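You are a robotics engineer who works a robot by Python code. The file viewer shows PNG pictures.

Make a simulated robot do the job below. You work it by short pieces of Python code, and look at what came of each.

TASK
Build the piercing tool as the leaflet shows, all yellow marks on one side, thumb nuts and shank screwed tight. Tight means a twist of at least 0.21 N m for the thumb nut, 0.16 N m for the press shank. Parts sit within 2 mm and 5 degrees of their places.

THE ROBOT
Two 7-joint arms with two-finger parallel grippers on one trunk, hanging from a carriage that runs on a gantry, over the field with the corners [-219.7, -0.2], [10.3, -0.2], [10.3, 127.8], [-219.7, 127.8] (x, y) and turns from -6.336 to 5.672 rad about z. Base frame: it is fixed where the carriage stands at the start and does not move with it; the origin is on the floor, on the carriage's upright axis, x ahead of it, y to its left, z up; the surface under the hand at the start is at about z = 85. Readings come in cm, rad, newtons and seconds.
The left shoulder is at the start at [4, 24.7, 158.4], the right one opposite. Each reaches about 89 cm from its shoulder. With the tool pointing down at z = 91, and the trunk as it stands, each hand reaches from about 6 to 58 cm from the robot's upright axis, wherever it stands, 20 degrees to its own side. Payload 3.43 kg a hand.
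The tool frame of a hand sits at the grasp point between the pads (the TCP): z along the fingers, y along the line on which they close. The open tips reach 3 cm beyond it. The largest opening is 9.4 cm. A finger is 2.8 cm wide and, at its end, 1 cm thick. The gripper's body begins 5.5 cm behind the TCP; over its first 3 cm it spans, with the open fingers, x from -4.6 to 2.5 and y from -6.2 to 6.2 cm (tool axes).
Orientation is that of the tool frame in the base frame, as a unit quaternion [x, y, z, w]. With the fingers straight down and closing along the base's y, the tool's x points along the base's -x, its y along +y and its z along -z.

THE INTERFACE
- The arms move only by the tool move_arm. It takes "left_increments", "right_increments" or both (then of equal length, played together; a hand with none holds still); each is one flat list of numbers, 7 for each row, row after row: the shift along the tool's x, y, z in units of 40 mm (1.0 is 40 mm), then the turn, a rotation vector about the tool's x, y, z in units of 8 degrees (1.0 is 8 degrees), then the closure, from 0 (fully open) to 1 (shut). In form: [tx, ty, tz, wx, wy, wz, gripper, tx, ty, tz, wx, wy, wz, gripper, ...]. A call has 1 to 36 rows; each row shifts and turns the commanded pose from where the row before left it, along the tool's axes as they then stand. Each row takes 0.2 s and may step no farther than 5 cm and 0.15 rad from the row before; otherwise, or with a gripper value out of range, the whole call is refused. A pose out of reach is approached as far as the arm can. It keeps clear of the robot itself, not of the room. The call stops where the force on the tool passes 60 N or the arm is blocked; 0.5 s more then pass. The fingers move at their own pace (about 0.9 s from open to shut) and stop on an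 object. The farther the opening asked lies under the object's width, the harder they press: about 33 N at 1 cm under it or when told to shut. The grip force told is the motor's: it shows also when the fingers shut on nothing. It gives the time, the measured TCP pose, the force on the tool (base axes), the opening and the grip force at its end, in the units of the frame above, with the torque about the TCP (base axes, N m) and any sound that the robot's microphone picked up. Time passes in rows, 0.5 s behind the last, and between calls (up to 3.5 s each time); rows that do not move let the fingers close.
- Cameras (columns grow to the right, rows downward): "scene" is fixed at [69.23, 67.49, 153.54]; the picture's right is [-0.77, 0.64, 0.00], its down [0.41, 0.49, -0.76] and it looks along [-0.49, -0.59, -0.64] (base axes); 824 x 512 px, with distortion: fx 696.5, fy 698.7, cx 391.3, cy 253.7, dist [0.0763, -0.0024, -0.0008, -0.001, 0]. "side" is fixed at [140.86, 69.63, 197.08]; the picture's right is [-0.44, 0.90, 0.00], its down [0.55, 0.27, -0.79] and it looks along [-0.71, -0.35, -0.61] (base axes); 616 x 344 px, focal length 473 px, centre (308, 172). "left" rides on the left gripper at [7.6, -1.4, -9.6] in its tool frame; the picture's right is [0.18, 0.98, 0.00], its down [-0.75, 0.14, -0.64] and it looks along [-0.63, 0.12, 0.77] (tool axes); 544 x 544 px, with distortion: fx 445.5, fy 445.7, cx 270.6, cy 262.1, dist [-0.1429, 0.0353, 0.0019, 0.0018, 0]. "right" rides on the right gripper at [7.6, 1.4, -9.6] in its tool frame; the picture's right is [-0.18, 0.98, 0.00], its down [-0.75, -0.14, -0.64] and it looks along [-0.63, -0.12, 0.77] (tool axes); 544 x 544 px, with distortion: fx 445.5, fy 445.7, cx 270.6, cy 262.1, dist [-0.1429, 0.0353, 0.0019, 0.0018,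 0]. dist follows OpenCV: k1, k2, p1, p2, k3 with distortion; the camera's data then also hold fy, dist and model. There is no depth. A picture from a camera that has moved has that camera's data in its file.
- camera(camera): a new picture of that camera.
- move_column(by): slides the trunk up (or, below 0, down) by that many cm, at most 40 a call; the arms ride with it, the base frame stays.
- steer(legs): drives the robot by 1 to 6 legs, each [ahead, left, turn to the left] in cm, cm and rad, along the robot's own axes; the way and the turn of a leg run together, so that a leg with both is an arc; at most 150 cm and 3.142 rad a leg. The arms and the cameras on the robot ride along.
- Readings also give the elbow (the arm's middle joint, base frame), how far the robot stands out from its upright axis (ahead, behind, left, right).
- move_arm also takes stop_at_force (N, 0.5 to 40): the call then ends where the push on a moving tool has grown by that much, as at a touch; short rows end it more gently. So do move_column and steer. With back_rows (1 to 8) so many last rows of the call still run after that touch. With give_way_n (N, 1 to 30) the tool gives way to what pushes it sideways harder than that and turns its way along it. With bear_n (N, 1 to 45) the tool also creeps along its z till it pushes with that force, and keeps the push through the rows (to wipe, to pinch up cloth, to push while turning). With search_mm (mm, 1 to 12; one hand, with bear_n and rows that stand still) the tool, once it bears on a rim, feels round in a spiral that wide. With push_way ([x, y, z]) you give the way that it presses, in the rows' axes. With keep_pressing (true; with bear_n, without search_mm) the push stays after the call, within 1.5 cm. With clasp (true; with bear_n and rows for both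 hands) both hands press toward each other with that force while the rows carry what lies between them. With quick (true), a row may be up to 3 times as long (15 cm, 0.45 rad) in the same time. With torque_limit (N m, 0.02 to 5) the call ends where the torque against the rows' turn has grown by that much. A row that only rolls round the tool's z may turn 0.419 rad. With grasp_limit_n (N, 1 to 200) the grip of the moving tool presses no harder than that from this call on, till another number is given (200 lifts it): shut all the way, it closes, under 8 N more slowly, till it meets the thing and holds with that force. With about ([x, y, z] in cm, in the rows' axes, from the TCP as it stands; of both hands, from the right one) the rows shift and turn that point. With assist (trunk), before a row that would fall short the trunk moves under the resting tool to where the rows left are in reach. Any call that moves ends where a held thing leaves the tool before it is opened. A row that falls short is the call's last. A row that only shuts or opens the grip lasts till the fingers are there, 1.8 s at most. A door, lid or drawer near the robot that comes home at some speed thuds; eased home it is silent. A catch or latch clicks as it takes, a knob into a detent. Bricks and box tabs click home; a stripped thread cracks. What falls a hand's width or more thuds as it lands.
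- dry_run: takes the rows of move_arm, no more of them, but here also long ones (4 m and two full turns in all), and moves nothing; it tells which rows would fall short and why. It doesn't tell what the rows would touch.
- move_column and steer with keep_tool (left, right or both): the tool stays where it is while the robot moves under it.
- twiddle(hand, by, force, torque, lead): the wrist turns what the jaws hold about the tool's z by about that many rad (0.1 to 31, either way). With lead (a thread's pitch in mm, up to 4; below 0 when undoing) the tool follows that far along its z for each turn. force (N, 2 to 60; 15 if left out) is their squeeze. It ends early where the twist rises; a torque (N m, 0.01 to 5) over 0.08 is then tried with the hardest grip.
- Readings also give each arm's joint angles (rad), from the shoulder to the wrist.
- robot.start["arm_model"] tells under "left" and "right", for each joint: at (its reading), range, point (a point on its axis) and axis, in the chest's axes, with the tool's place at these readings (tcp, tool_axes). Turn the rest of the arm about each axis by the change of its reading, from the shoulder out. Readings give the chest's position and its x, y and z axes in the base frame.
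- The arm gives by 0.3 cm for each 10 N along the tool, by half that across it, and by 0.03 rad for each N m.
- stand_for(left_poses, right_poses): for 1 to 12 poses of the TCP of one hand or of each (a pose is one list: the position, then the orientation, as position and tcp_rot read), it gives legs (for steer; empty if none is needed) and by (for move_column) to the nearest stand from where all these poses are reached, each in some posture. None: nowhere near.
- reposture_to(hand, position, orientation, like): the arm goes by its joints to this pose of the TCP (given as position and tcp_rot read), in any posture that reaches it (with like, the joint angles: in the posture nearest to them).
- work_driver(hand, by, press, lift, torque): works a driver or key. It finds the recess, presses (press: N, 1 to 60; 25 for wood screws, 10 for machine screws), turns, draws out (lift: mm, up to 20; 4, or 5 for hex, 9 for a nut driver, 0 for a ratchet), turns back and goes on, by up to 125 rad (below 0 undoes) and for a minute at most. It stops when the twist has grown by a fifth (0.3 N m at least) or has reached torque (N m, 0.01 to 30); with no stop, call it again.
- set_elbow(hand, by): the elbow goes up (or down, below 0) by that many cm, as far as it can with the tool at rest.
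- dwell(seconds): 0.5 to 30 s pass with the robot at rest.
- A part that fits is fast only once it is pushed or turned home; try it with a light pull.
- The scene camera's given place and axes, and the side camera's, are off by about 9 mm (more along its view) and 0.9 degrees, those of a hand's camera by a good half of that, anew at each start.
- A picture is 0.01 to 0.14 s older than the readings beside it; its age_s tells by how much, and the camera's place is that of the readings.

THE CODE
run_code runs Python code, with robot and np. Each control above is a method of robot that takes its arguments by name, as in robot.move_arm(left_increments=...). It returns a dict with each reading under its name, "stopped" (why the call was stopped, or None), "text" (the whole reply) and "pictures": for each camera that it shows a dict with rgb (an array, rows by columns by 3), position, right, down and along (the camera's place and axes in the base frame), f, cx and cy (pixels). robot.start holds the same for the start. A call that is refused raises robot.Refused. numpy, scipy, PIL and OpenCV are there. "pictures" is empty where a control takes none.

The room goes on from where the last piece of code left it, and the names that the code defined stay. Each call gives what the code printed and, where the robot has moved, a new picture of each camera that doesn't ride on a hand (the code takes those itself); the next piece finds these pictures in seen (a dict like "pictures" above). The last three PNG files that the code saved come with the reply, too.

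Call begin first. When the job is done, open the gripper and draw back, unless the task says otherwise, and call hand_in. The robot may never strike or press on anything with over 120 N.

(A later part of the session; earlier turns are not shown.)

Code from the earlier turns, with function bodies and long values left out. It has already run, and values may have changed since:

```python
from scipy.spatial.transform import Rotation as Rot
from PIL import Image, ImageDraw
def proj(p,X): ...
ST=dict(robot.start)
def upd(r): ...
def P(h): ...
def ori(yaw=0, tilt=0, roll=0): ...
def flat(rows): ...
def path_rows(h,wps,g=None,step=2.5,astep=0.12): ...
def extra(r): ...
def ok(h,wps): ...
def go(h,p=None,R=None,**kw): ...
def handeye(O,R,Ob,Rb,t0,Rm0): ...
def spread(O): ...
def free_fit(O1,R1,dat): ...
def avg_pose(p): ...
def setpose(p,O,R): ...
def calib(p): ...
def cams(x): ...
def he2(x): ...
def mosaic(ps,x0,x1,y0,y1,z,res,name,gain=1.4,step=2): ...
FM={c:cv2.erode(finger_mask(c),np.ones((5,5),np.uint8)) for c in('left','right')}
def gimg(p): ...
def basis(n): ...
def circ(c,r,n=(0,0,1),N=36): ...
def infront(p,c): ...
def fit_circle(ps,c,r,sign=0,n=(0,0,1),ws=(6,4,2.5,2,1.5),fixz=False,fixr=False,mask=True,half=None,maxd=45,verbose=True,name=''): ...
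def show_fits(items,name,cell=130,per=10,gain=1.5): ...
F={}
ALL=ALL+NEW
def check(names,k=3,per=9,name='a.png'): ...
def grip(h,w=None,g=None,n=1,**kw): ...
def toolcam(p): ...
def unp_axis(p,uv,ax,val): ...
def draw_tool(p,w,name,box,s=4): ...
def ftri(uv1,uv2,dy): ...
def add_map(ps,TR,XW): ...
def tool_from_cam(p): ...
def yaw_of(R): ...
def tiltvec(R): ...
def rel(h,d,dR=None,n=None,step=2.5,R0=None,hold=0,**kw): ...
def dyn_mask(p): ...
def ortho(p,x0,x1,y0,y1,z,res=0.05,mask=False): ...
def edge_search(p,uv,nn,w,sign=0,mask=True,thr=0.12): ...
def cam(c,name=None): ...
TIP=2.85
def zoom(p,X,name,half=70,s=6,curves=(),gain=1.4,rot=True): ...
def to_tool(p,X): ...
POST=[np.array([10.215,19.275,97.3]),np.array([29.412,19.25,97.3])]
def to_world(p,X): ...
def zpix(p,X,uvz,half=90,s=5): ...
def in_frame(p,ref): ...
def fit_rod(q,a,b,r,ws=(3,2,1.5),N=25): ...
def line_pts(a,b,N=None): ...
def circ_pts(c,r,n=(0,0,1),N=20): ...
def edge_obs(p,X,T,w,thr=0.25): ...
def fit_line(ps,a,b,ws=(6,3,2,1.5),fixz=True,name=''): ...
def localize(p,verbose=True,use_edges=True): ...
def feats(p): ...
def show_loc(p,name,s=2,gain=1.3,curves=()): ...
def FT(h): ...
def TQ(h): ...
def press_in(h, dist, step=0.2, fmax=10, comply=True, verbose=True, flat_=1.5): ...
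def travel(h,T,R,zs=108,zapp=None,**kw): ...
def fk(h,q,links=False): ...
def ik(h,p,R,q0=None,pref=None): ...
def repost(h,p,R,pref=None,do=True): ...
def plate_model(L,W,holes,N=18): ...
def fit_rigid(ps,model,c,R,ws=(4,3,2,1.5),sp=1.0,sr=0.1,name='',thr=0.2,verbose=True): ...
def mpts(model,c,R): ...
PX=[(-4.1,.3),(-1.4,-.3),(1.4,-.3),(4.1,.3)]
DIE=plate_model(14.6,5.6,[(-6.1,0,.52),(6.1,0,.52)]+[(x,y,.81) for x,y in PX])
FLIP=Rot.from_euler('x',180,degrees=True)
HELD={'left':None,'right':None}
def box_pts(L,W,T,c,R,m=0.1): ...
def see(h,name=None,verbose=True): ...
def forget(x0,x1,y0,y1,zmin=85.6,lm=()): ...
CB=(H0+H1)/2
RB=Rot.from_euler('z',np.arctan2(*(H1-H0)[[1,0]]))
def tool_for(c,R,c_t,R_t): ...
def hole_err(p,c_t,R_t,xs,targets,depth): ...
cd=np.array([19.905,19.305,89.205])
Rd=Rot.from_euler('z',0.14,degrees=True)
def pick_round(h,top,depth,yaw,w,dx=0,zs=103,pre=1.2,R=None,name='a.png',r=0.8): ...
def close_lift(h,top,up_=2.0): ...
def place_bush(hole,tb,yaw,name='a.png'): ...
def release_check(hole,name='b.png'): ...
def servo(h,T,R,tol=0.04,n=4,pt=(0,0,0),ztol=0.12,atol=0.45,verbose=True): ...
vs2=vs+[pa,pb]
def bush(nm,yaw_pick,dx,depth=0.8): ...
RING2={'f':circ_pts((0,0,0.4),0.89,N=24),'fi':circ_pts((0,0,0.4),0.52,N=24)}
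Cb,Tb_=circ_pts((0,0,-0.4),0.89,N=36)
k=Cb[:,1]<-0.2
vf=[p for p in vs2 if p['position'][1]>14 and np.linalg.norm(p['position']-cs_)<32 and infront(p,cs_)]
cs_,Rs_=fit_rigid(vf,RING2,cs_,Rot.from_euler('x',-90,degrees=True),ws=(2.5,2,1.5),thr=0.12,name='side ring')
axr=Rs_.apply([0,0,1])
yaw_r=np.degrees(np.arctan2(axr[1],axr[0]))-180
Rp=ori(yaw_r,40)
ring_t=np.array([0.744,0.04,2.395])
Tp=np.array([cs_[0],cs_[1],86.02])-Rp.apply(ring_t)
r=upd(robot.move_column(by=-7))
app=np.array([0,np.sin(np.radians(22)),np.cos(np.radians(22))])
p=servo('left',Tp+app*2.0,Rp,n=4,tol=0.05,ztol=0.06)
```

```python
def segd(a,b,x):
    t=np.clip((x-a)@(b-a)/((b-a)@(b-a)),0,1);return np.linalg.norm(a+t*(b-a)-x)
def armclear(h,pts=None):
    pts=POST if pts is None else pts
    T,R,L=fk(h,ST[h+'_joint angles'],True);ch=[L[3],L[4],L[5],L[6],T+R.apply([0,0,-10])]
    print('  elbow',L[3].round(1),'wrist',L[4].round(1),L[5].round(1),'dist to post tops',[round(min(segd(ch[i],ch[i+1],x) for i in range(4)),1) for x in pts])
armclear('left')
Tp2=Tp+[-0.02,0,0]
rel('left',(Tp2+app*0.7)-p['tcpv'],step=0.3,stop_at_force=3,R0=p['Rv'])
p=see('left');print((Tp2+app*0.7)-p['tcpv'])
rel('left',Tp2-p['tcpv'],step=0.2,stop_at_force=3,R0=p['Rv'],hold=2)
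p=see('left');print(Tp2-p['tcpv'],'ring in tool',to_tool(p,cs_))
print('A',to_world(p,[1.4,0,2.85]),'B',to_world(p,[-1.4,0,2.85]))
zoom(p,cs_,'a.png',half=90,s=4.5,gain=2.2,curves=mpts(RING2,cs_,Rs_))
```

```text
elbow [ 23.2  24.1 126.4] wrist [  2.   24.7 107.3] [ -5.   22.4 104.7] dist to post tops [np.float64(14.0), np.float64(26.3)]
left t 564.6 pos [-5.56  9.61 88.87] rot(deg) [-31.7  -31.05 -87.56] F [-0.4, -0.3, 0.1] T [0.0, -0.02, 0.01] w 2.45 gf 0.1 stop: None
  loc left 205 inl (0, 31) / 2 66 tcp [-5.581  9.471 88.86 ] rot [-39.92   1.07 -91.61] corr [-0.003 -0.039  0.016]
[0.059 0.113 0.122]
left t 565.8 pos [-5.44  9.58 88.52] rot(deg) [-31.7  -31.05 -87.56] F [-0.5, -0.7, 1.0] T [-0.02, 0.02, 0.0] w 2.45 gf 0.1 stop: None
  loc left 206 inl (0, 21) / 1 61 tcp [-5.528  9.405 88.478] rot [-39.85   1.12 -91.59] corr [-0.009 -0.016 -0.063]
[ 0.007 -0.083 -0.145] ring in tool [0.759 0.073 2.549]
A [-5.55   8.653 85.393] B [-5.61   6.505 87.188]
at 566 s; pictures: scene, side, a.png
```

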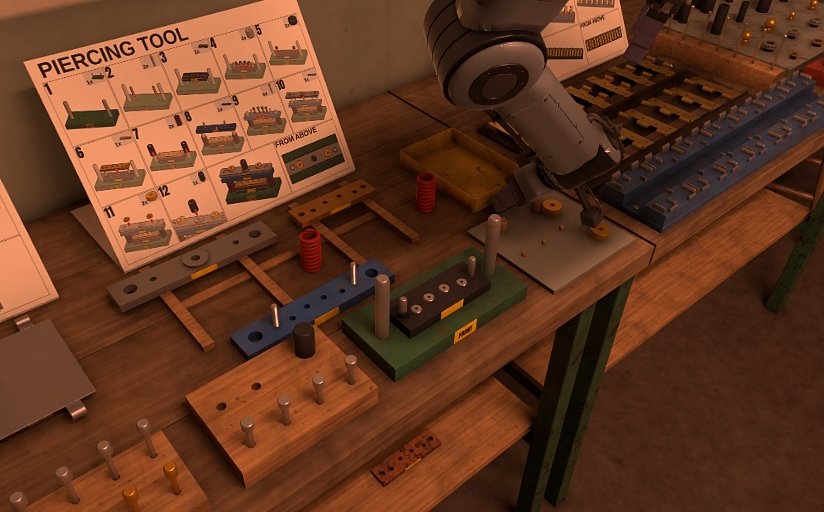

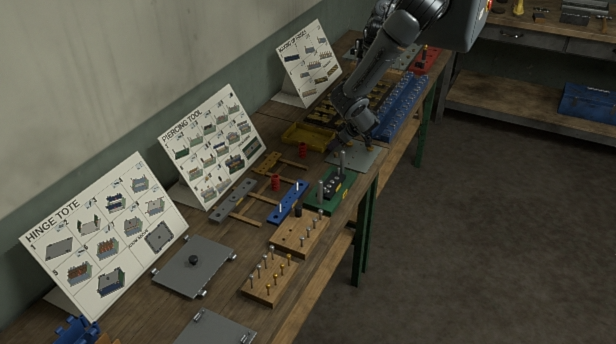

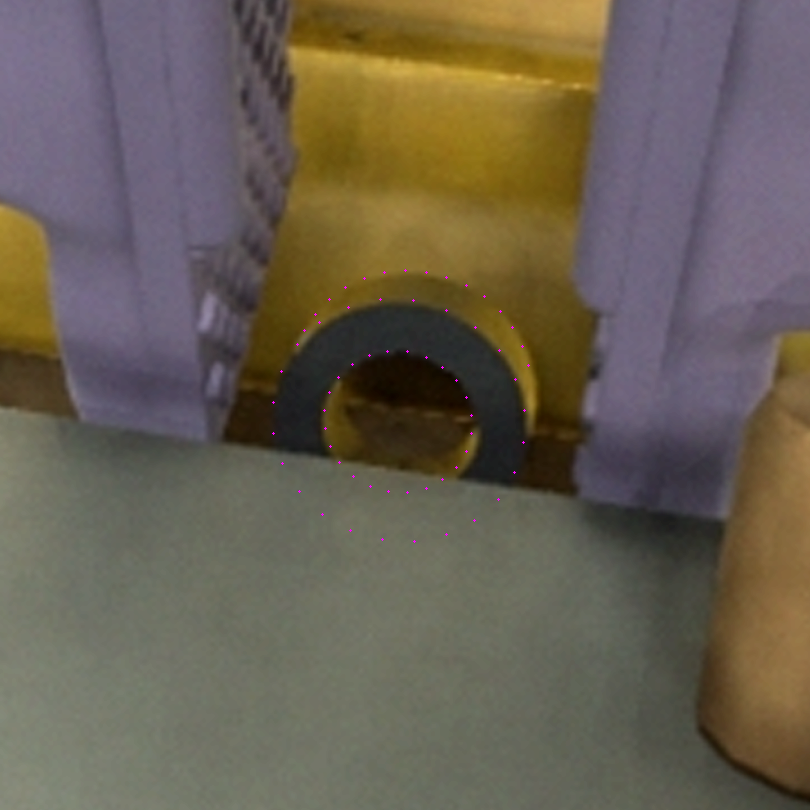

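```python
rel('left',(0,-0.085,-0.13),hold=3,R0=p['Rv'])
p=see('left');print('ring in tool',to_tool(p,cs_),'A',to_world(p,[1.4,0,2.85]))
grip('left',g=1.0,n=1,quiet=True);grip('left',g=1.0,n=2)
pg=see('left');rt=to_tool(pg,cs_);Rr=pg['Rv'].inv()*Rs_
rel('left',app*3.5,step=0.4,hold=2,stop_at_force=6)
p=see('left');q=toolcam(p)
rt2,Rr2=fit_rigid([q],{k:RING2[k] for k in('f','fi')},(rt[0],0.04,rt[2]),Rr,ws=(3,2,1.5),sp=0.1,sr=0.03,thr=0.12,name='ring in hand');print(rt,Rr.apply([0,0,1]),Rr2.apply([0,0,1]))
zoom(q,rt,'a.png',half=60,s=6,gain=2.2,curves=mpts(RING2,rt2,Rr2))
```

```text
left t 566.7 pos [-5.49  9.46 88.26] rot(deg) [-31.7  -31.05 -87.56] F [0.7, -0.2, -0.1] T [-0.01, 0.01, 0.01] w 2.45 gf 0.1 stop: None
  loc left 207 inl (0, 28) / 1 64 tcp [-5.458  9.378 88.271] rot [-39.81   1.14 -91.55] corr [-0.006 -0.039 -0.033]
ring in tool [0.644 0.003 2.375] A [-5.481  8.628 85.186]
left t 568.2 pos [-5.53  9.44 88.27] rot(deg) [-31.7  -31.05 -87.56] F [0.1, 0.1, 0.3] T [0.02, 0.0, 0.0] w 1.64 gf 32.7 stop: None
  loc left 208 inl (0, 24) / 2 62 tcp [-5.459  9.365 88.258] rot [-39.82   1.13 -91.57] corr [-0.007 -0.032 -0.041]
left t 570.6 pos [-5.33 10.69 91.56] rot(deg) [-31.7  -31.05 -87.56] F [0.0, 0.3, -1.3] T [-0.02, 0.01, 0.03] w 1.64 gf 33.0 stop: None
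  loc left 209 inl (3, 69) / 14 85 tcp [-5.389 10.6   91.57 ] rot [-40.01   1.08 -91.68] corr [-0.03   0.001  0.002]
ring in hand c [0.693 0.028 2.343] euler [130.55   0.3   89.66] n 36 inl 0.78
[0.646 0.003 2.356] [ 0.765 -0.004 -0.644] [ 0.76  -0.008 -0.65 ]
at 571 s; pictures: scene, side, a.png
```

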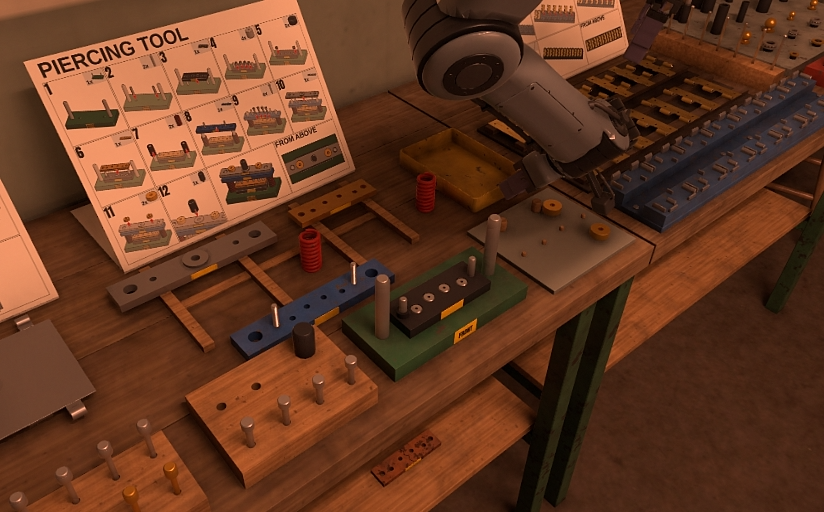

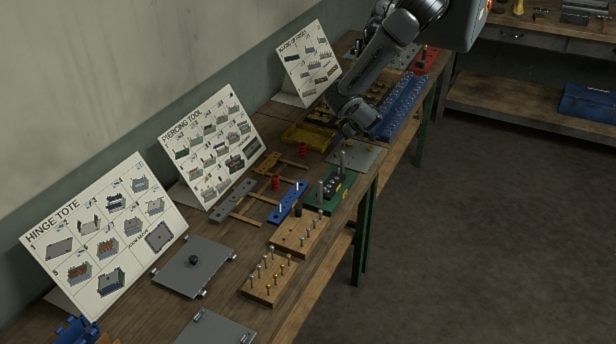

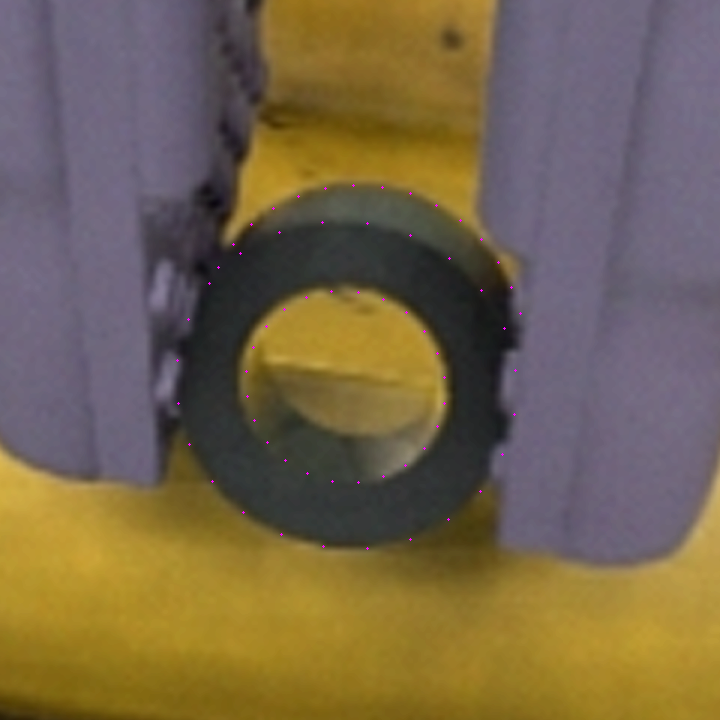

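```python
ring_t=np.array([0.68,0.035,2.35]);beta=np.degrees(np.arctan2(0.763,0.646));print(beta)
go('left',(-5,12,108),step=2,quiet=True)
go('left',(5,14,109),ori(-90,20),quiet=True);print(ST['left_joint angles'])
best=None
for yw,mid in((-300,[-150,-210,-260]),(-310,[-150,-210,-265]),(-290,[-150,-210,-255])):
    Rq=ori(yw,-beta);Tq=np.array([13.8,19.3,91.4])-Rq.apply(ring_t)
    w=[((10,16,109),ori(m,-20*(i+1)/len(mid))) for i,m in enumerate(mid)]+[(Tq+[0,0,15],Rq),(Tq,Rq)]
    rows=path_rows('left',w,step=5,astep=0.17)
    t_=robot.dry_run(left_increments=flat(rows))['text'];print(yw,len(rows),t_)
    if best is None and 'every row' in t_: best=(w,Rq,Tq)
if best:
    w,Rq,Tq=best
    for a,b in w[:-1]: go('left',a,b,quiet=True);print(ST['left_joint angles']);armclear('left')
```

```text
49.746814736874256
[-0.007, 0.576, -1.011, 2.178, 0.459, -1.513, 0.66]
-300 29 left hand would fall short: row 5, 6, 7, 8, 9, 10, 11, 12, 13, 14, 15, 16, 17, 18, 19, 20 (row 5: the arm would meet the robot's body; short by 0.3 cm and 0.07 rad; another posture of the arm reaches the last pose; with assist the robot looks for a place from which the rows are in reach)
-310 29 left hand would fall short: row 5, 6, 7, 8, 9, 10, 11, 12, 13, 14, 15, 16, 17, 18, 19, 20 (row 5: the arm would meet the robot's body; short by 0.3 cm and 0.07 rad; another posture of the arm reaches the last pose; with assist the robot looks for a place from which the rows are in reach)
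-290 27 left hand would fall short: row 5, 6, 7, 8, 9, 10, 11, 12, 13, 14, 15, 16, 17, 18, 19, 20, 22 (row 5: the arm would meet the robot's body; short by 0.3 cm and 0.07 rad; another posture of the arm reaches the last pose; with assist the robot looks for a place from which the rows are in reach)
at 574 s; pictures: scene, side
```

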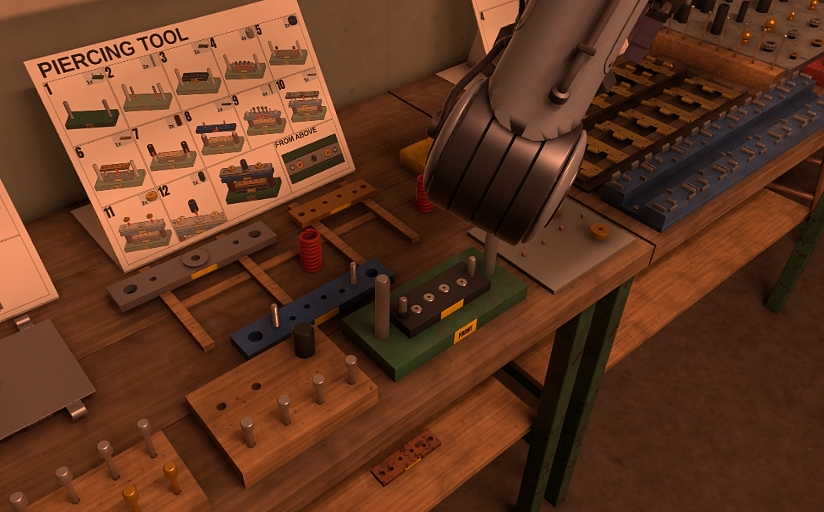

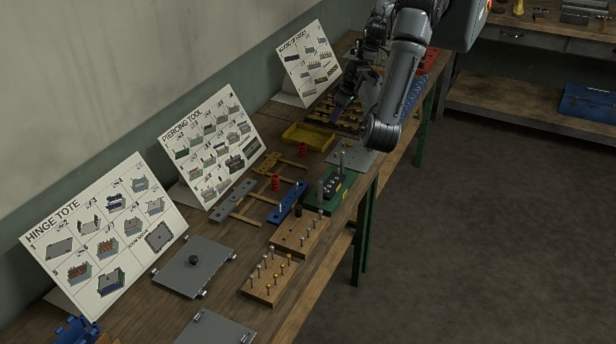

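```python
go('left',(10,10,104),ori(-100,30),quiet=True)
r=upd(robot.move_column(by=6));extra(r);print(P('left'),P('right'),ST['chest position'])
best=None
for lean in(60,70,50):
  for sg in(1,-1):
    Rq=ori(lean,-beta);Tq=np.array([13.8,19.3,91.4])-Rq.apply(ring_t);R0_=ori(lean-180,beta)
    w=[((14,16,107),R0_)]+[((14,16,107),R0_*Rot.from_euler('z',sg*a,degrees=True)) for a in(60,120,180)]+[(Tq+[0,0,14],Rq),(Tq,Rq)]
    rows=path_rows('left',w,step=5,astep=0.19)
    t_=robot.dry_run(left_increments=flat(rows))['text'];print(lean,sg,len(rows),t_)
    if best is None and 'every row' in t_: best=(w,Rq,Tq)
```

```text
[  9.86   9.85 110.11] [-34.     8.13 113.27] [-5.73, 45.59, 161.15]
60 1 26 every row is in reach
60 -1 26 every row is in reach
70 1 26 every row is in reach
70 -1 26 every row is in reach
50 1 27 every row is in reach
50 -1 27 every row is in reach
at 577 s; pictures: scene, side
```

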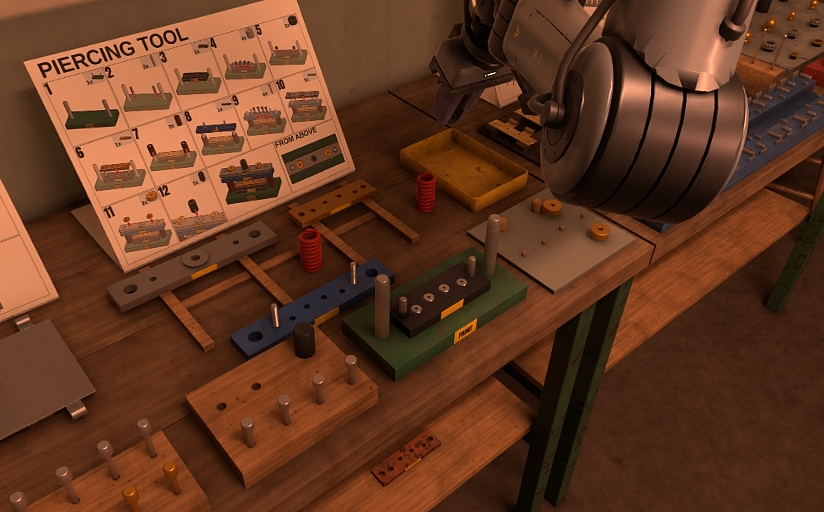

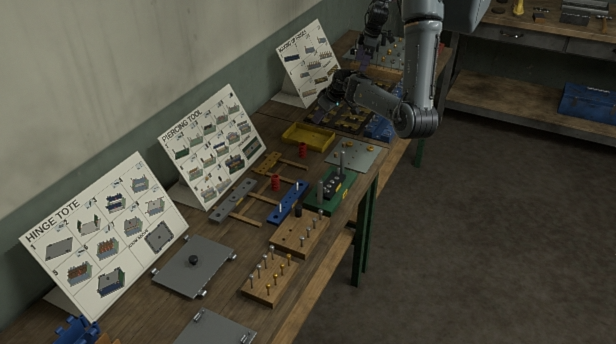

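```python
lean=50;Rq=ori(lean,-beta);R0_=ori(lean-180,beta)
D0t=np.array([13.8,19.29,92.14])
go('left',(14,16,107),R0_,quiet=True)
for a in(60,120,180): go('left',(14,16,107),R0_*Rot.from_euler('z',a,degrees=True),quiet=True)
print(ST['left_joint angles'])
Tq=D0t-Rq.apply(ring_t)
go('left',Tq+[0,0,12],Rq,quiet=True);armclear('left')
go('left',Tq+[0,0,4],Rq,step=1.0,stop_at_force=4);armclear('left')
p=see('left');q=toolcam(p)
rt2,Rr2=fit_rigid([q],{k:RING2[k] for k in('f','fi')},rt2,Rr2,ws=(3,2,1.5),sp=0.1,sr=0.03,thr=0.12,name='ring in hand')
zoom(p,D0t,'a.png',half=70,s=6,gain=1.8,curves=[circ(D0t,0.36,N=20)]+[to_world(p,C) for C in mpts(RING2,rt2,Rr2)])
show_loc(p,'b.png',s=1.5)
```

```text
[-0.192, 1.04, -1.0, 1.946, 0.223, -0.211, -2.562]
  elbow [ 47.1  44.9 142.5] wrist [ 29.3  36.8 121.8] [ 24.7  32.2 117.4] dist to post tops [np.float64(19.1), np.float64(18.6)]
left t 589.7 pos [15.21 20.87 97.15] rot(deg) [-21.32  46.3   46.54] F [0.0, 0.2, 0.5] T [-0.01, -0.04, 0.01] w 1.64 gf 32.8 stop: None
  elbow [ 43.   45.  137.5] wrist [ 28.4  36.4 114.6] [ 24.7  31.9 109.4] dist to post tops [np.float64(14.0), np.float64(13.4)]
  loc left 210 inl (8, 139) / 20 145 tcp [15.158 20.755 97.194] rot [-37.81  32.11  49.97] corr [-0.076 -0.068  0.059]
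ring in hand c [0.712 0.039 2.307] euler [131.05   0.39  89.55] n 40 inl 0.80
at 590 s; pictures: scene, side, a.png, b.png
```

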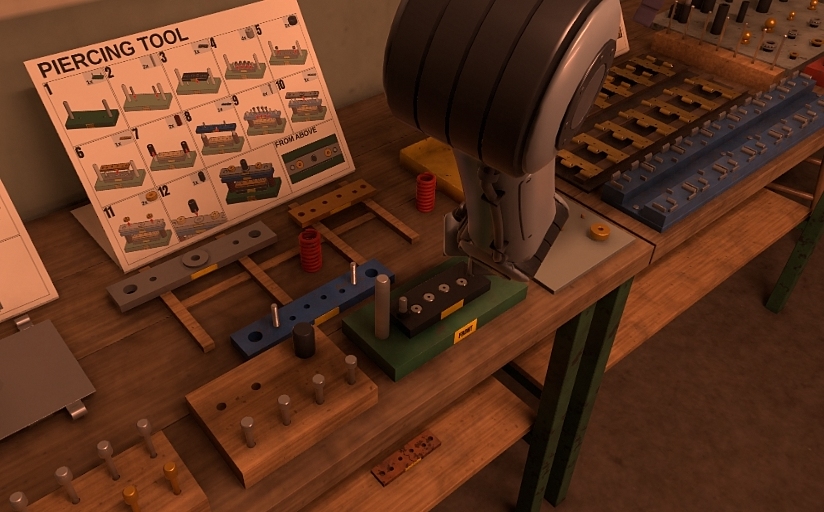

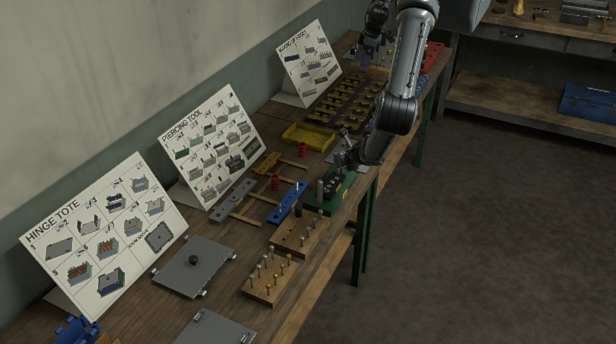

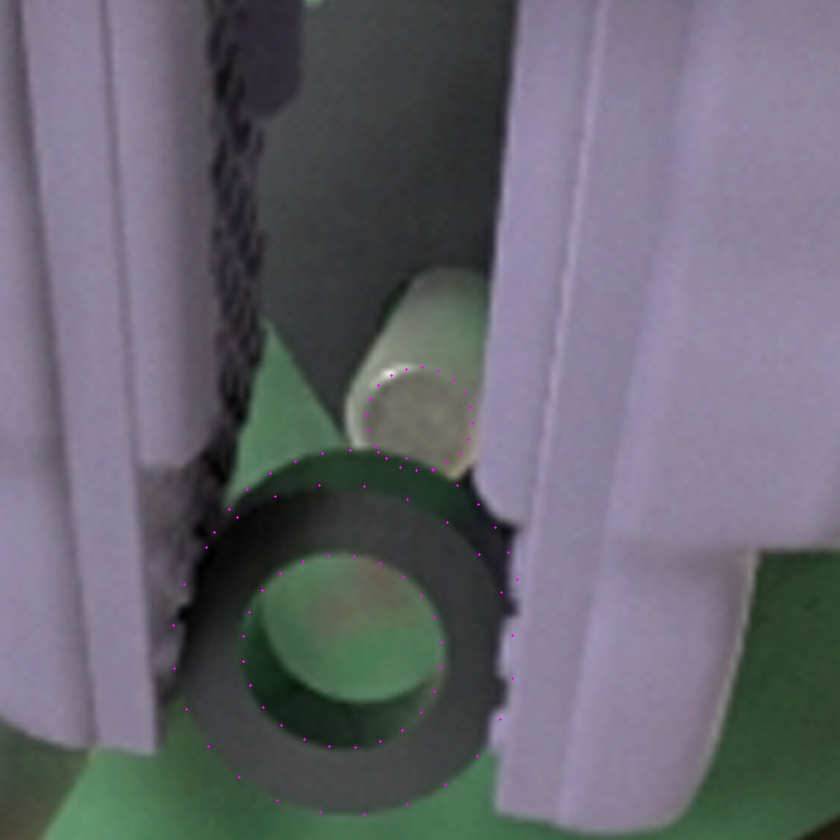

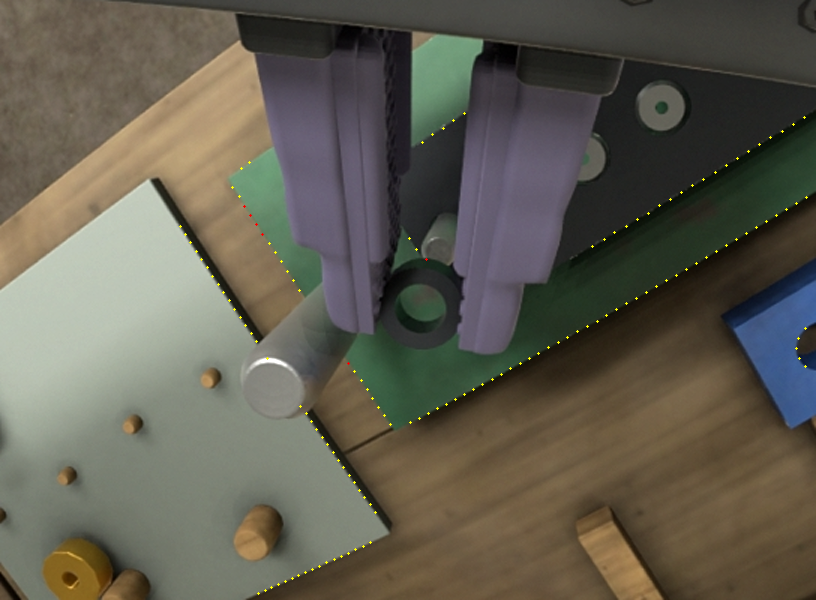

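```python
ring_t=np.array([0.69,0.037,2.34])
p=servo('left',D0t+[0,0,0.85],Rq,pt=ring_t,n=4)
a=zoom(p,D0t,None,half=50,s=5,gain=1.8,curves=[circ(D0t,0.36,N=20)])
okk=press_in('left',1.66,step=0.21,fmax=3)
p=see('left');print(to_world(p,ring_t),'B',to_world(p,[-1.4,0,2.85]))
b=zoom(p,D0t,None,half=50,s=5,gain=1.8,curves=[circ(D0t,0.36,N=20)])
Image.fromarray(np.hstack([a,b])).save('a.png')
```

```text
servo err [ 0.115  0.212 -3.208] ang [-0.23 -0.05  0.24] inl (11, 140)
  servo err [ 0.049  0.027 -0.08 ] ang [ 0.2   0.22 -0.15] inl (2, 114)
  servo err [-0.041  0.     0.002] ang [ 0.07  0.07 -0.05] inl (0, 115)
  servo err [-0.029  0.016 -0.012] ang [ 0.07  0.06 -0.05] inl (2, 118)
   down 0.21 [15.31 21.02 93.66] F [ 0.2 -0.2  0.2] T [-0.01  0.01 -0.02]
   down 0.42 [15.25 21.   93.53] F [ 0.4  0.  -0.4] T [0.   0.   0.01]
   down 0.63 [15.31 20.96 93.24] F [-0.2 -0.6 -0.8] T [ 0.    0.02 -0.02]
   down 0.84 [15.41 21.07 93.15] F [ 0.6  0.  -0.2] T [-0.03  0.02  0.04]
   down 1.05 [15.27 20.95 92.9 ] F [-0.4 -0.4  0.3] T [0.03 0.01 0.  ]
   down 1.26 [15.22 20.95 92.64] F [ 0.3  0.6 -0.9] T [-0.02 -0.02 -0.03]
   down 1.47 [15.23 20.98 92.37] F [ 0.  -0.3  0.3] T [-0.01 -0.01  0.  ]
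   down 1.66 [15.19 21.12 92.31] F [ 0.5 -0.3  0.4] T [ 0.03  0.   -0.03]
  loc left 215 inl (1, 112) / 6 129 tcp [15.203 20.886 92.306] rot [-38.2   31.87  49.91] corr [-0.067 -0.125  0.102]
[13.745 19.196 91.321] B [14.394 19.907 89.396]
at 599 s; pictures: scene, side, a.png
```

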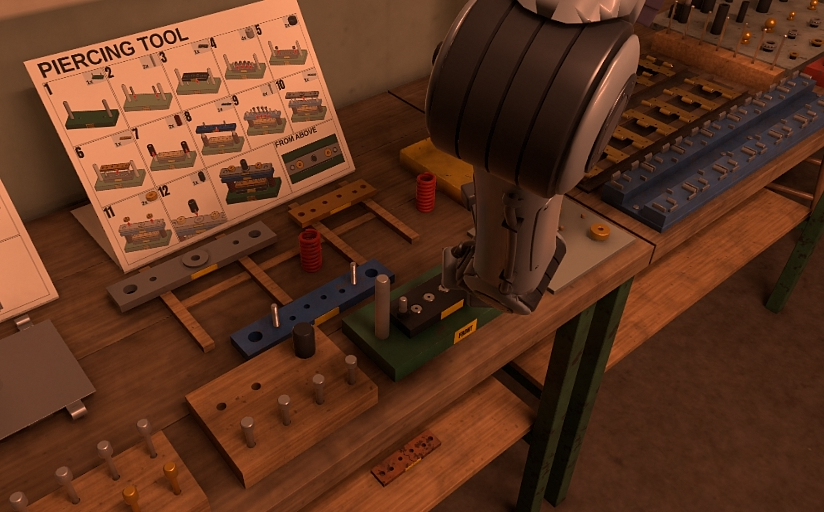

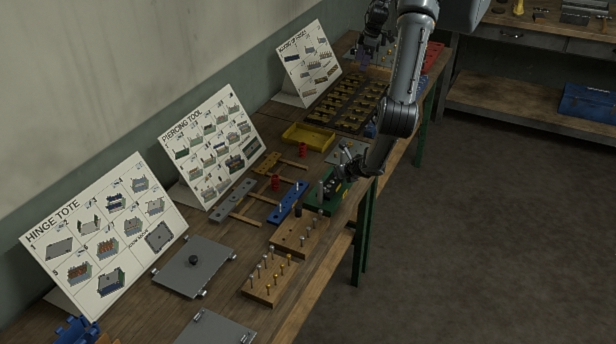

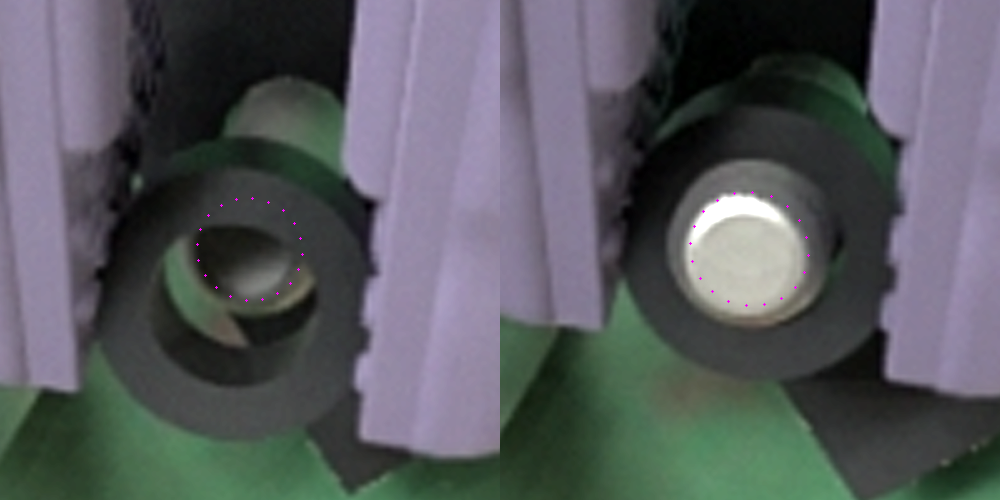

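```python
grip('left',2.3,n=3)
rel('left',Rq.apply([0,0,-2.0])+[0,0,2.5],step=0.6,stop_at_force=4)
pa=see('left')
go('left',Tq+[1,0,14],Rq,quiet=True,step=1.5)
go('left',(16,16,107),Rq,quiet=True)
for a in(120,60,0): go('left',(16,16,107),R0_*Rot.from_euler('z',a,degrees=True),quiet=True)
grip('left',9.4,quiet=True)
go('left',(20,26,101),ori(-95,35));pb=see('left')
go('left',(20,21,104),ori(-100,0));pc=see('left')
cur=[circ((x,y,90.0),0.89,N=24) for x,y in((13.78,19.27),(26.03,19.35))]
zoom(pb,CB+[0,0,2],'a.png',half=170,s=3.2,gain=1.8,curves=cur)
```

```text
left t 599.7 pos [15.29 20.96 92.17] rot(deg) [-21.81  46.29  46.78] F [-0.8, -0.5, 0.8] T [0.03, 0.01, 0.02] w 2.32 gf 0.0 stop: None
left t 601.7 pos [16.16 22.17 96.06] rot(deg) [-21.81  46.29  46.78] F [-0.7, -0.6, 0.3] T [0.02, 0.0, -0.02] w 2.32 gf 0.1 stop: None
  loc left 216 inl (5, 138) / 15 157 tcp [16.128 22.05  96.118] rot [-38.17  31.86  49.96] corr [-0.034 -0.023  0.038]
left t 614.4 pos [ 19.74  26.06 101.02] rot(deg) [-28.93 -26.32 -91.35] F [-0.2, -0.2, 0.2] T [-0.02, 0.01, 0.0] w 9.4 gf 0.0 stop: None
  loc left 217 inl (38, 378) / 67 410 tcp [ 19.794  25.956 101.116] rot [-34.85   3.07 -94.53] corr [-0.    -0.051  0.05 ]
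left t 616.2 pos [ 20.14  21.1  104.07] rot(deg) [   0.13   -0.13 -100.23] F [-0.2, -0.5, -0.7] T [0.0, -0.02, 0.01] w 9.4 gf 0.0 stop: None
  loc left 218 inl (43, 304) / 80 318 tcp [ 20.214  21.021 104.067] rot [   0.05   -0.12 -100.21] corr [0.051 0.021 0.052]
at 616 s; pictures: scene, side, a.png
```

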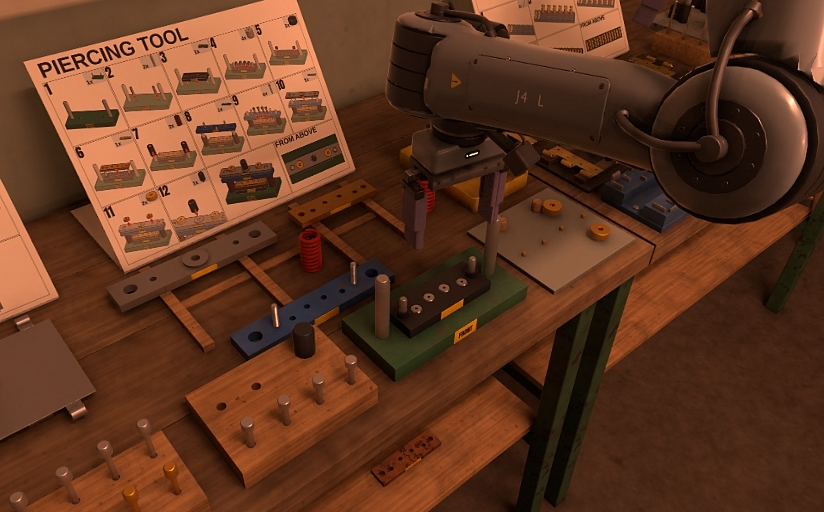

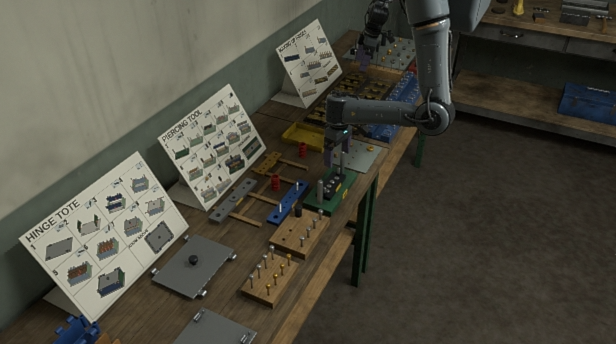

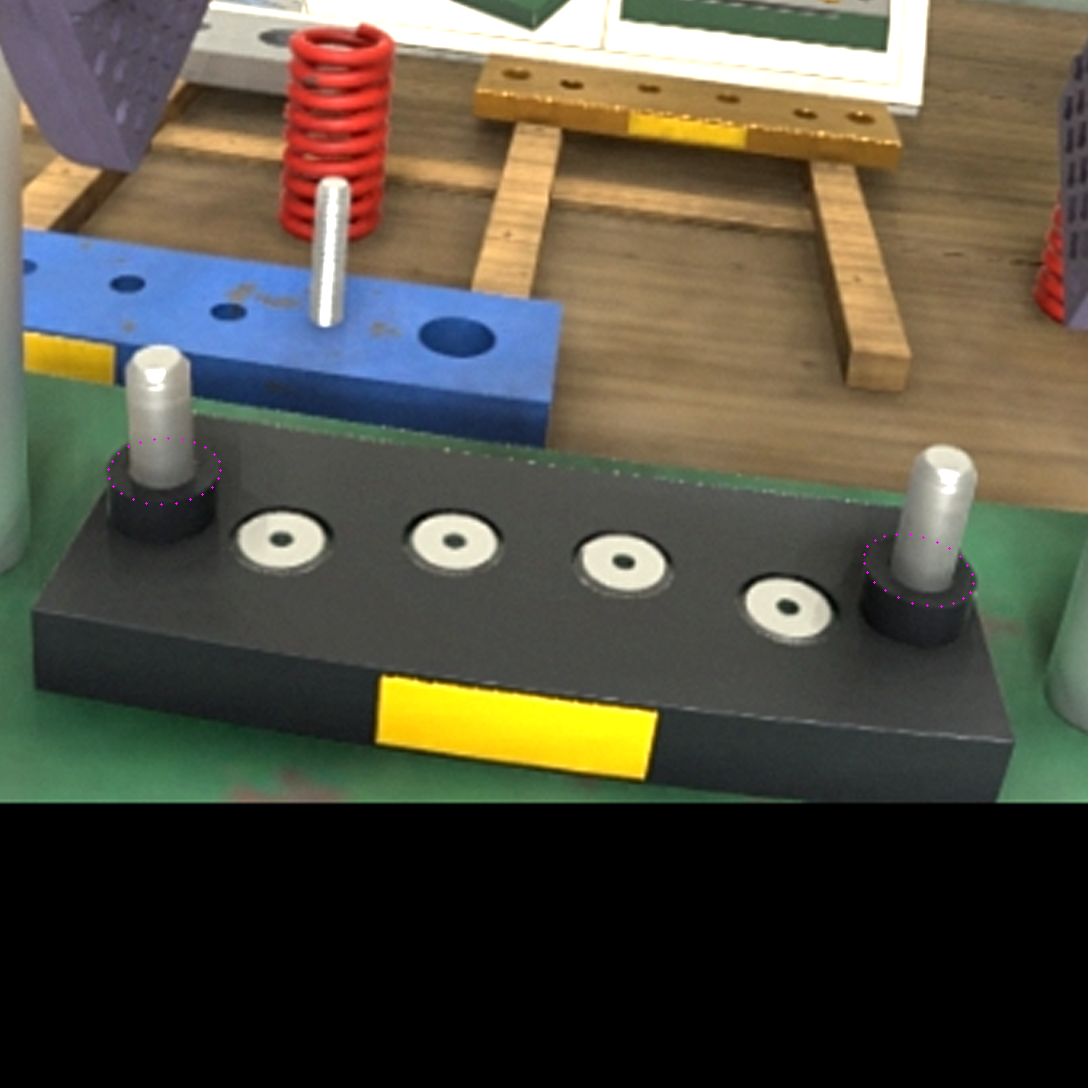

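```python
cd2,Rd2=fit_rigid([pb,pc],{**{k:v for k,v in DIE.items() if k[0]=='e'},**{'b%d'%i:circ_pts((x,y,0.02),0.18,N=8) for i,(x,y) in enumerate(PX)}},cd,Rd,ws=(3,2,1.5),sr=0.005,name='die now')
co=(F['or0']['c']+F['or1']['c'])/2
vo=[p for p in ALL if np.linalg.norm(p['position']-co)<38]
for a,b,nm in [((10,-6.6,87.34),(23.5,-6.6,87.34),'or front'),((10,-10.8,87.34),(23.5,-10.8,87.34),'or back'),((9.5,-10.5,87.34),(9.5,-7,87.34),'or x0'),((24.05,-10.5,87.34),(24.05,-7,87.34),'or x1'),
   ((21,6.0,86.72),(43,6.3,86.72),'bl back'),((21,10.7,86.72),(43,11.0,86.72),'bl front'),((20.1,6.3,86.72),(20.05,10.4,86.72),'bl x0'),((44.1,6.6,86.72),(44.05,10.7,86.72),'bl x1'),
   ((30,-6.45,87.53),(52,-6.5,87.53),'gr front'),((30,-11.2,87.53),(52,-11.2,87.53),'gr back'),((28.8,-11,87.53),(28.8,-6.7,87.53),'gr x0'),((52.8,-11,87.53),(52.8,-6.7,87.53),'gr x1')]:
    fit_line(ALL,a,b,name=nm,ws=(5,3,2,1.5))
print(co)
it=[]
for nm,c in [('spr0',(4.7,0.2,90.5)),('spr1',(28,0,90.5))]:
    us=sorted([p for p in ALL if infront(p,c) and FM[p['cam']][tuple(np.clip(proj(p,np.array(c)).astype(int),0,543)[::-1])]>0 and 20<proj(p,np.array(c)).min() and proj(p,np.array(c)).max()<520],key=lambda p:np.linalg.norm(p['position']-c))[:5]
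    print([p['id'] for p in us])
    it+=[(p,[circ(c,1.35,N=24),circ((c[0],c[1],85.13),1.35,N=24)]) for p in us]
show_fits(it,'a.png',cell=250,per=5)
```

```text
die now c [19.89  19.289 89.168] euler [0.14 0.03 0.11] n 218 inl 0.88
or front [10.    -6.717 87.34 ] [23.5   -6.732 87.34 ] 306 med 0.018
or back [ 10.    -10.742  87.34 ] [ 23.5   -10.772  87.34 ] 240 med 0.009
or x0 [  9.439 -10.5    87.34 ] [ 9.478 -7.    87.34 ] 34 med 0.014
or x1 [ 24.072 -10.5    87.34 ] [24.092 -7.    87.34 ] 54 med 0.011
bl back [21.     6.003 86.72 ] [43.     6.297 86.72 ] 677 med 0.008
bl front [21.001 10.637 86.72 ] [43.001 10.93  86.72 ] 692 med 0.012
bl x0 [20.112  6.3   86.72 ] [20.061 10.4   86.72 ] 174 med 0.009
bl x1 [44.153  6.601 86.72 ] [44.101 10.701 86.72 ] 75 med 0.008
gr front [30.    -6.473 87.53 ] [52.    -6.516 87.53 ] 243 med 0.009
gr back [ 30.    -11.113  87.53 ] [ 52.    -11.161  87.53 ] 183 med 0.006
gr x0 [ 28.756 -11.     87.53 ] [28.772 -6.7   87.53 ] 59 med 0.007
gr x1 [ 52.812 -11.     87.53 ] [52.813 -6.7   87.53 ] 26 med 0.006
[16.776 -8.742 87.339]
[34, 40, 38, 27, 32]
[47, 20, 46, 19, 18]
at 616 s; pictures: a.png
```

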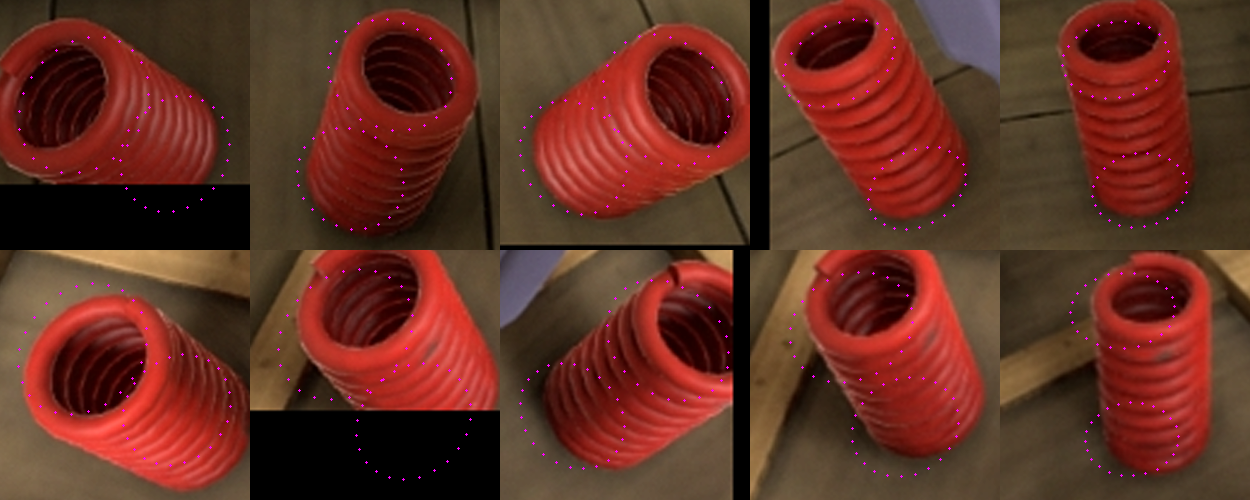

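```python
STR=plate_model(14.6,4.02,[(-6.1,0,.53),(6.1,0,.53)]+[(x,y,.42) for x,y in PX],N=14)
co,Ro=fit_rigid(vo,STR,co,Rot.from_euler('z',-0.15,degrees=True),ws=(2,1.5),sr=0.004,name='stripper')
go('right',(-34,16,110),ori(-60,10),quiet=True)
go('left',(18,14,106),ori(-130),quiet=True)
r=upd(robot.steer(legs=[[9,6,0]]));extra(r);print(ST['robot x, y, heading'],P('left'),P('right'))
Ro=Rot.from_euler('z',Ro.as_euler('xyz')[2]);Rg=Ro*FLIP;Tg=co+[0,0,TIP-1.0]
grip('left',5.4,quiet=True)
travel('left',Tg+[0,0,3.5],Rg,zs=104,stop_at_force=5);print(ST['left_joint angles'])
p=servo('left',Tg+[0,0,1.8],Rg,n=3,tol=0.06)
show_loc(p,'a.png',s=1.6,curves=mpts(STR,co,Ro))
```

```text
stripper c [16.772 -8.736 87.357] euler [-0.03  0.13 -0.16] n 498 inl 0.99
[0.06, 36.37, -1.577] [ 23.94   5.04 105.99] [-27.92   6.88 109.8 ]
left t 628.8 pos [16.66 -8.57 92.47] rot(deg) [  0.18   0.36 179.77] F [-0.1, 0.2, 0.3] T [0.0, -0.01, 0.01] w 5.43 gf 0.1 stop: None
[0.37, 0.188, -0.583, 0.857, -0.66, -0.97, -0.485]
  servo err [ 0.13  -0.114 -1.494] ang [ 0.17 -0.14 -0.02] inl (1, 56)
  servo err [ 0.038 -0.005 -0.112] ang [ 0.17 -0.11 -0.1 ] inl (1, 46)
at 629 s; pictures: scene, side, a.png
```

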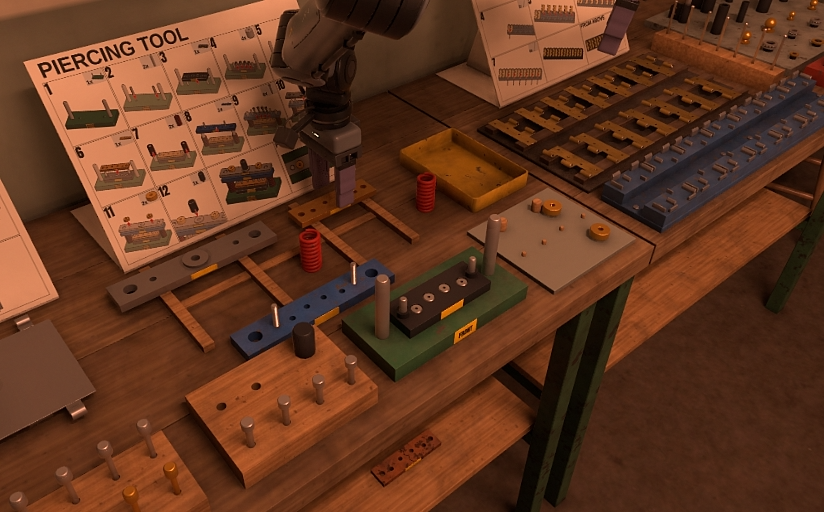

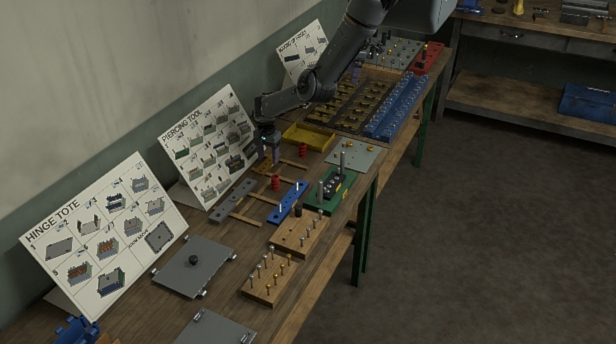

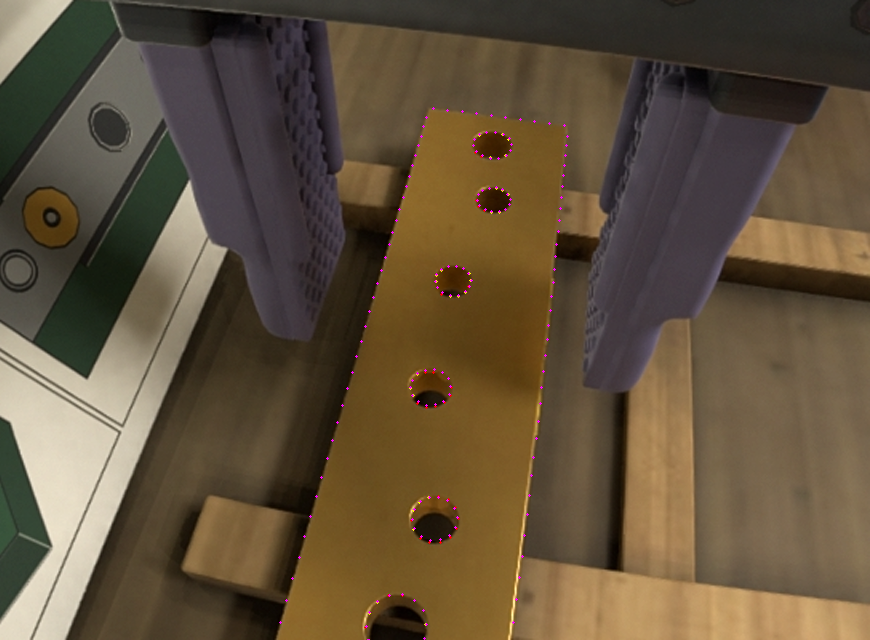

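```python
rel('left',Tg-p['tcpv'],step=0.4,stop_at_force=4,R0=p['Rv'],quiet=True)
p=see('left');print(to_tool(p,co))
grip('left',g=1.0,n=1,quiet=True);grip('left',g=1.0,n=2)
pg=see('left')
forget(9,24.5,-11.2,-6.3,86.45,lm=['or0','or1','op0','op1','op2','op3'])
rel('left',(0,0,3),step=0.5,hold=3)
c_t,R_t=to_tool(pg,co),pg['Rv'].inv()*Ro;print(c_t,R_t.as_euler('xyz',degrees=True))
HELD['left']=box_pts(14.6,4.02,1.0,c_t,R_t)
go('left',(17,-4,104),step=1.5,quiet=True)
go('left',(19,6,104),step=2,quiet=True)
r=upd(robot.steer(legs=[[-9,0,0]]));extra(r);print(ST['robot x, y, heading'],P('left'),P('right'))
p=see('left')
c_t,R_t=fit_rigid([toolcam(p)],STR,(c_t[0],0.04,c_t[2]),R_t,name='in hand',sp=0.1,sr=0.004)
T,R=tool_for(CB+[0,0,4.53+1.0+2.5],RB,c_t,R_t)
travel('left',T,R,zs=104,stop_at_force=5);print(ST['left_joint angles'])
p=see('left')
show_loc(p,'a.png',s=1.8,curves=[to_world(p,C) for C in mpts(STR,c_t,R_t)]+[circ((26.08,19.49,92.14),0.36)])
DTs=[]
for x,y in((13.8,19.29),(26.08,19.45)):
    DTs.append(fit_circle([pb,pc],(x,y,92.16),0.33,-1,ws=(3,2,1.5),fixz=True,name='dowel top')['c'])
show_fits([(q_,[circ(d,0.33,N=16),circ(d-[0,0,0.5],0.49,N=16)]) for d in DTs for q_ in (pb,pc)],'b.png',cell=200)
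```

```text
loc left 221 inl (1, 50) / 5 76 tcp [16.781 -8.628 89.241] rot [ -0.25   0.16 179.91] corr [ 0.034 -0.083 -0.012]
[-0.004  0.1    1.885]
left t 632.6 pos [16.81 -8.59 89.25] rot(deg) [  0.18   0.36 179.88] F [-0.4, -0.5, 0.0] T [0.08, -0.11, 0.02] w 3.96 gf 32.9 stop: None
  loc left 222 inl (0, 53) / 4 75 tcp [16.778 -8.68  89.278] rot [ -0.24   0.16 179.91] corr [ 0.041 -0.097  0.   ]
left t 634.5 pos [16.69 -8.61 92.24] rot(deg) [  0.18   0.18 179.89] F [0.3, 1.0, -4.2] T [0.01, 0.06, -0.01] w 3.96 gf 33.3 stop: None
[-0.001  0.048  1.922] [-179.761    0.164    0.072]
[0.17, 45.64, -1.577] [ 19.05  14.61 103.99] [-27.8   15.74 109.85]
  loc left 223 inl (21, 91) / 33 97 tcp [ 19.093  14.605 104.039] rot [ -0.13   0.1  179.94] corr [-0.002 -0.031  0.017]
in hand c [-0.031  0.034  1.958] euler [-179.74   -0.02    0.01] n 128 inl 0.79
left t 644.5 pos [19.97 19.32 97.56] rot(deg) [   0.36   -0.72 -180.  ] F [0.5, -0.2, -5.0] T [-0.01, -0.01, 0.02] w 3.96 gf 33.1 stop: None
[-0.234, 0.435, -0.435, 1.689, -0.761, -1.175, -0.298]
  loc left 224 inl (1, 74) / 8 85 tcp [19.955 19.366 97.632] rot [  -0.45   -0.22 -179.99] corr [-0.009 -0.005 -0.019]
dowel top c [13.751 19.342 92.16 ] dia 0.779 views 2 med 0.015
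dowel top c [26.157 19.461 92.16 ] dia 0.768 views 2 med 0.018
at 644 s; pictures: scene, side, a.png, b.png
```

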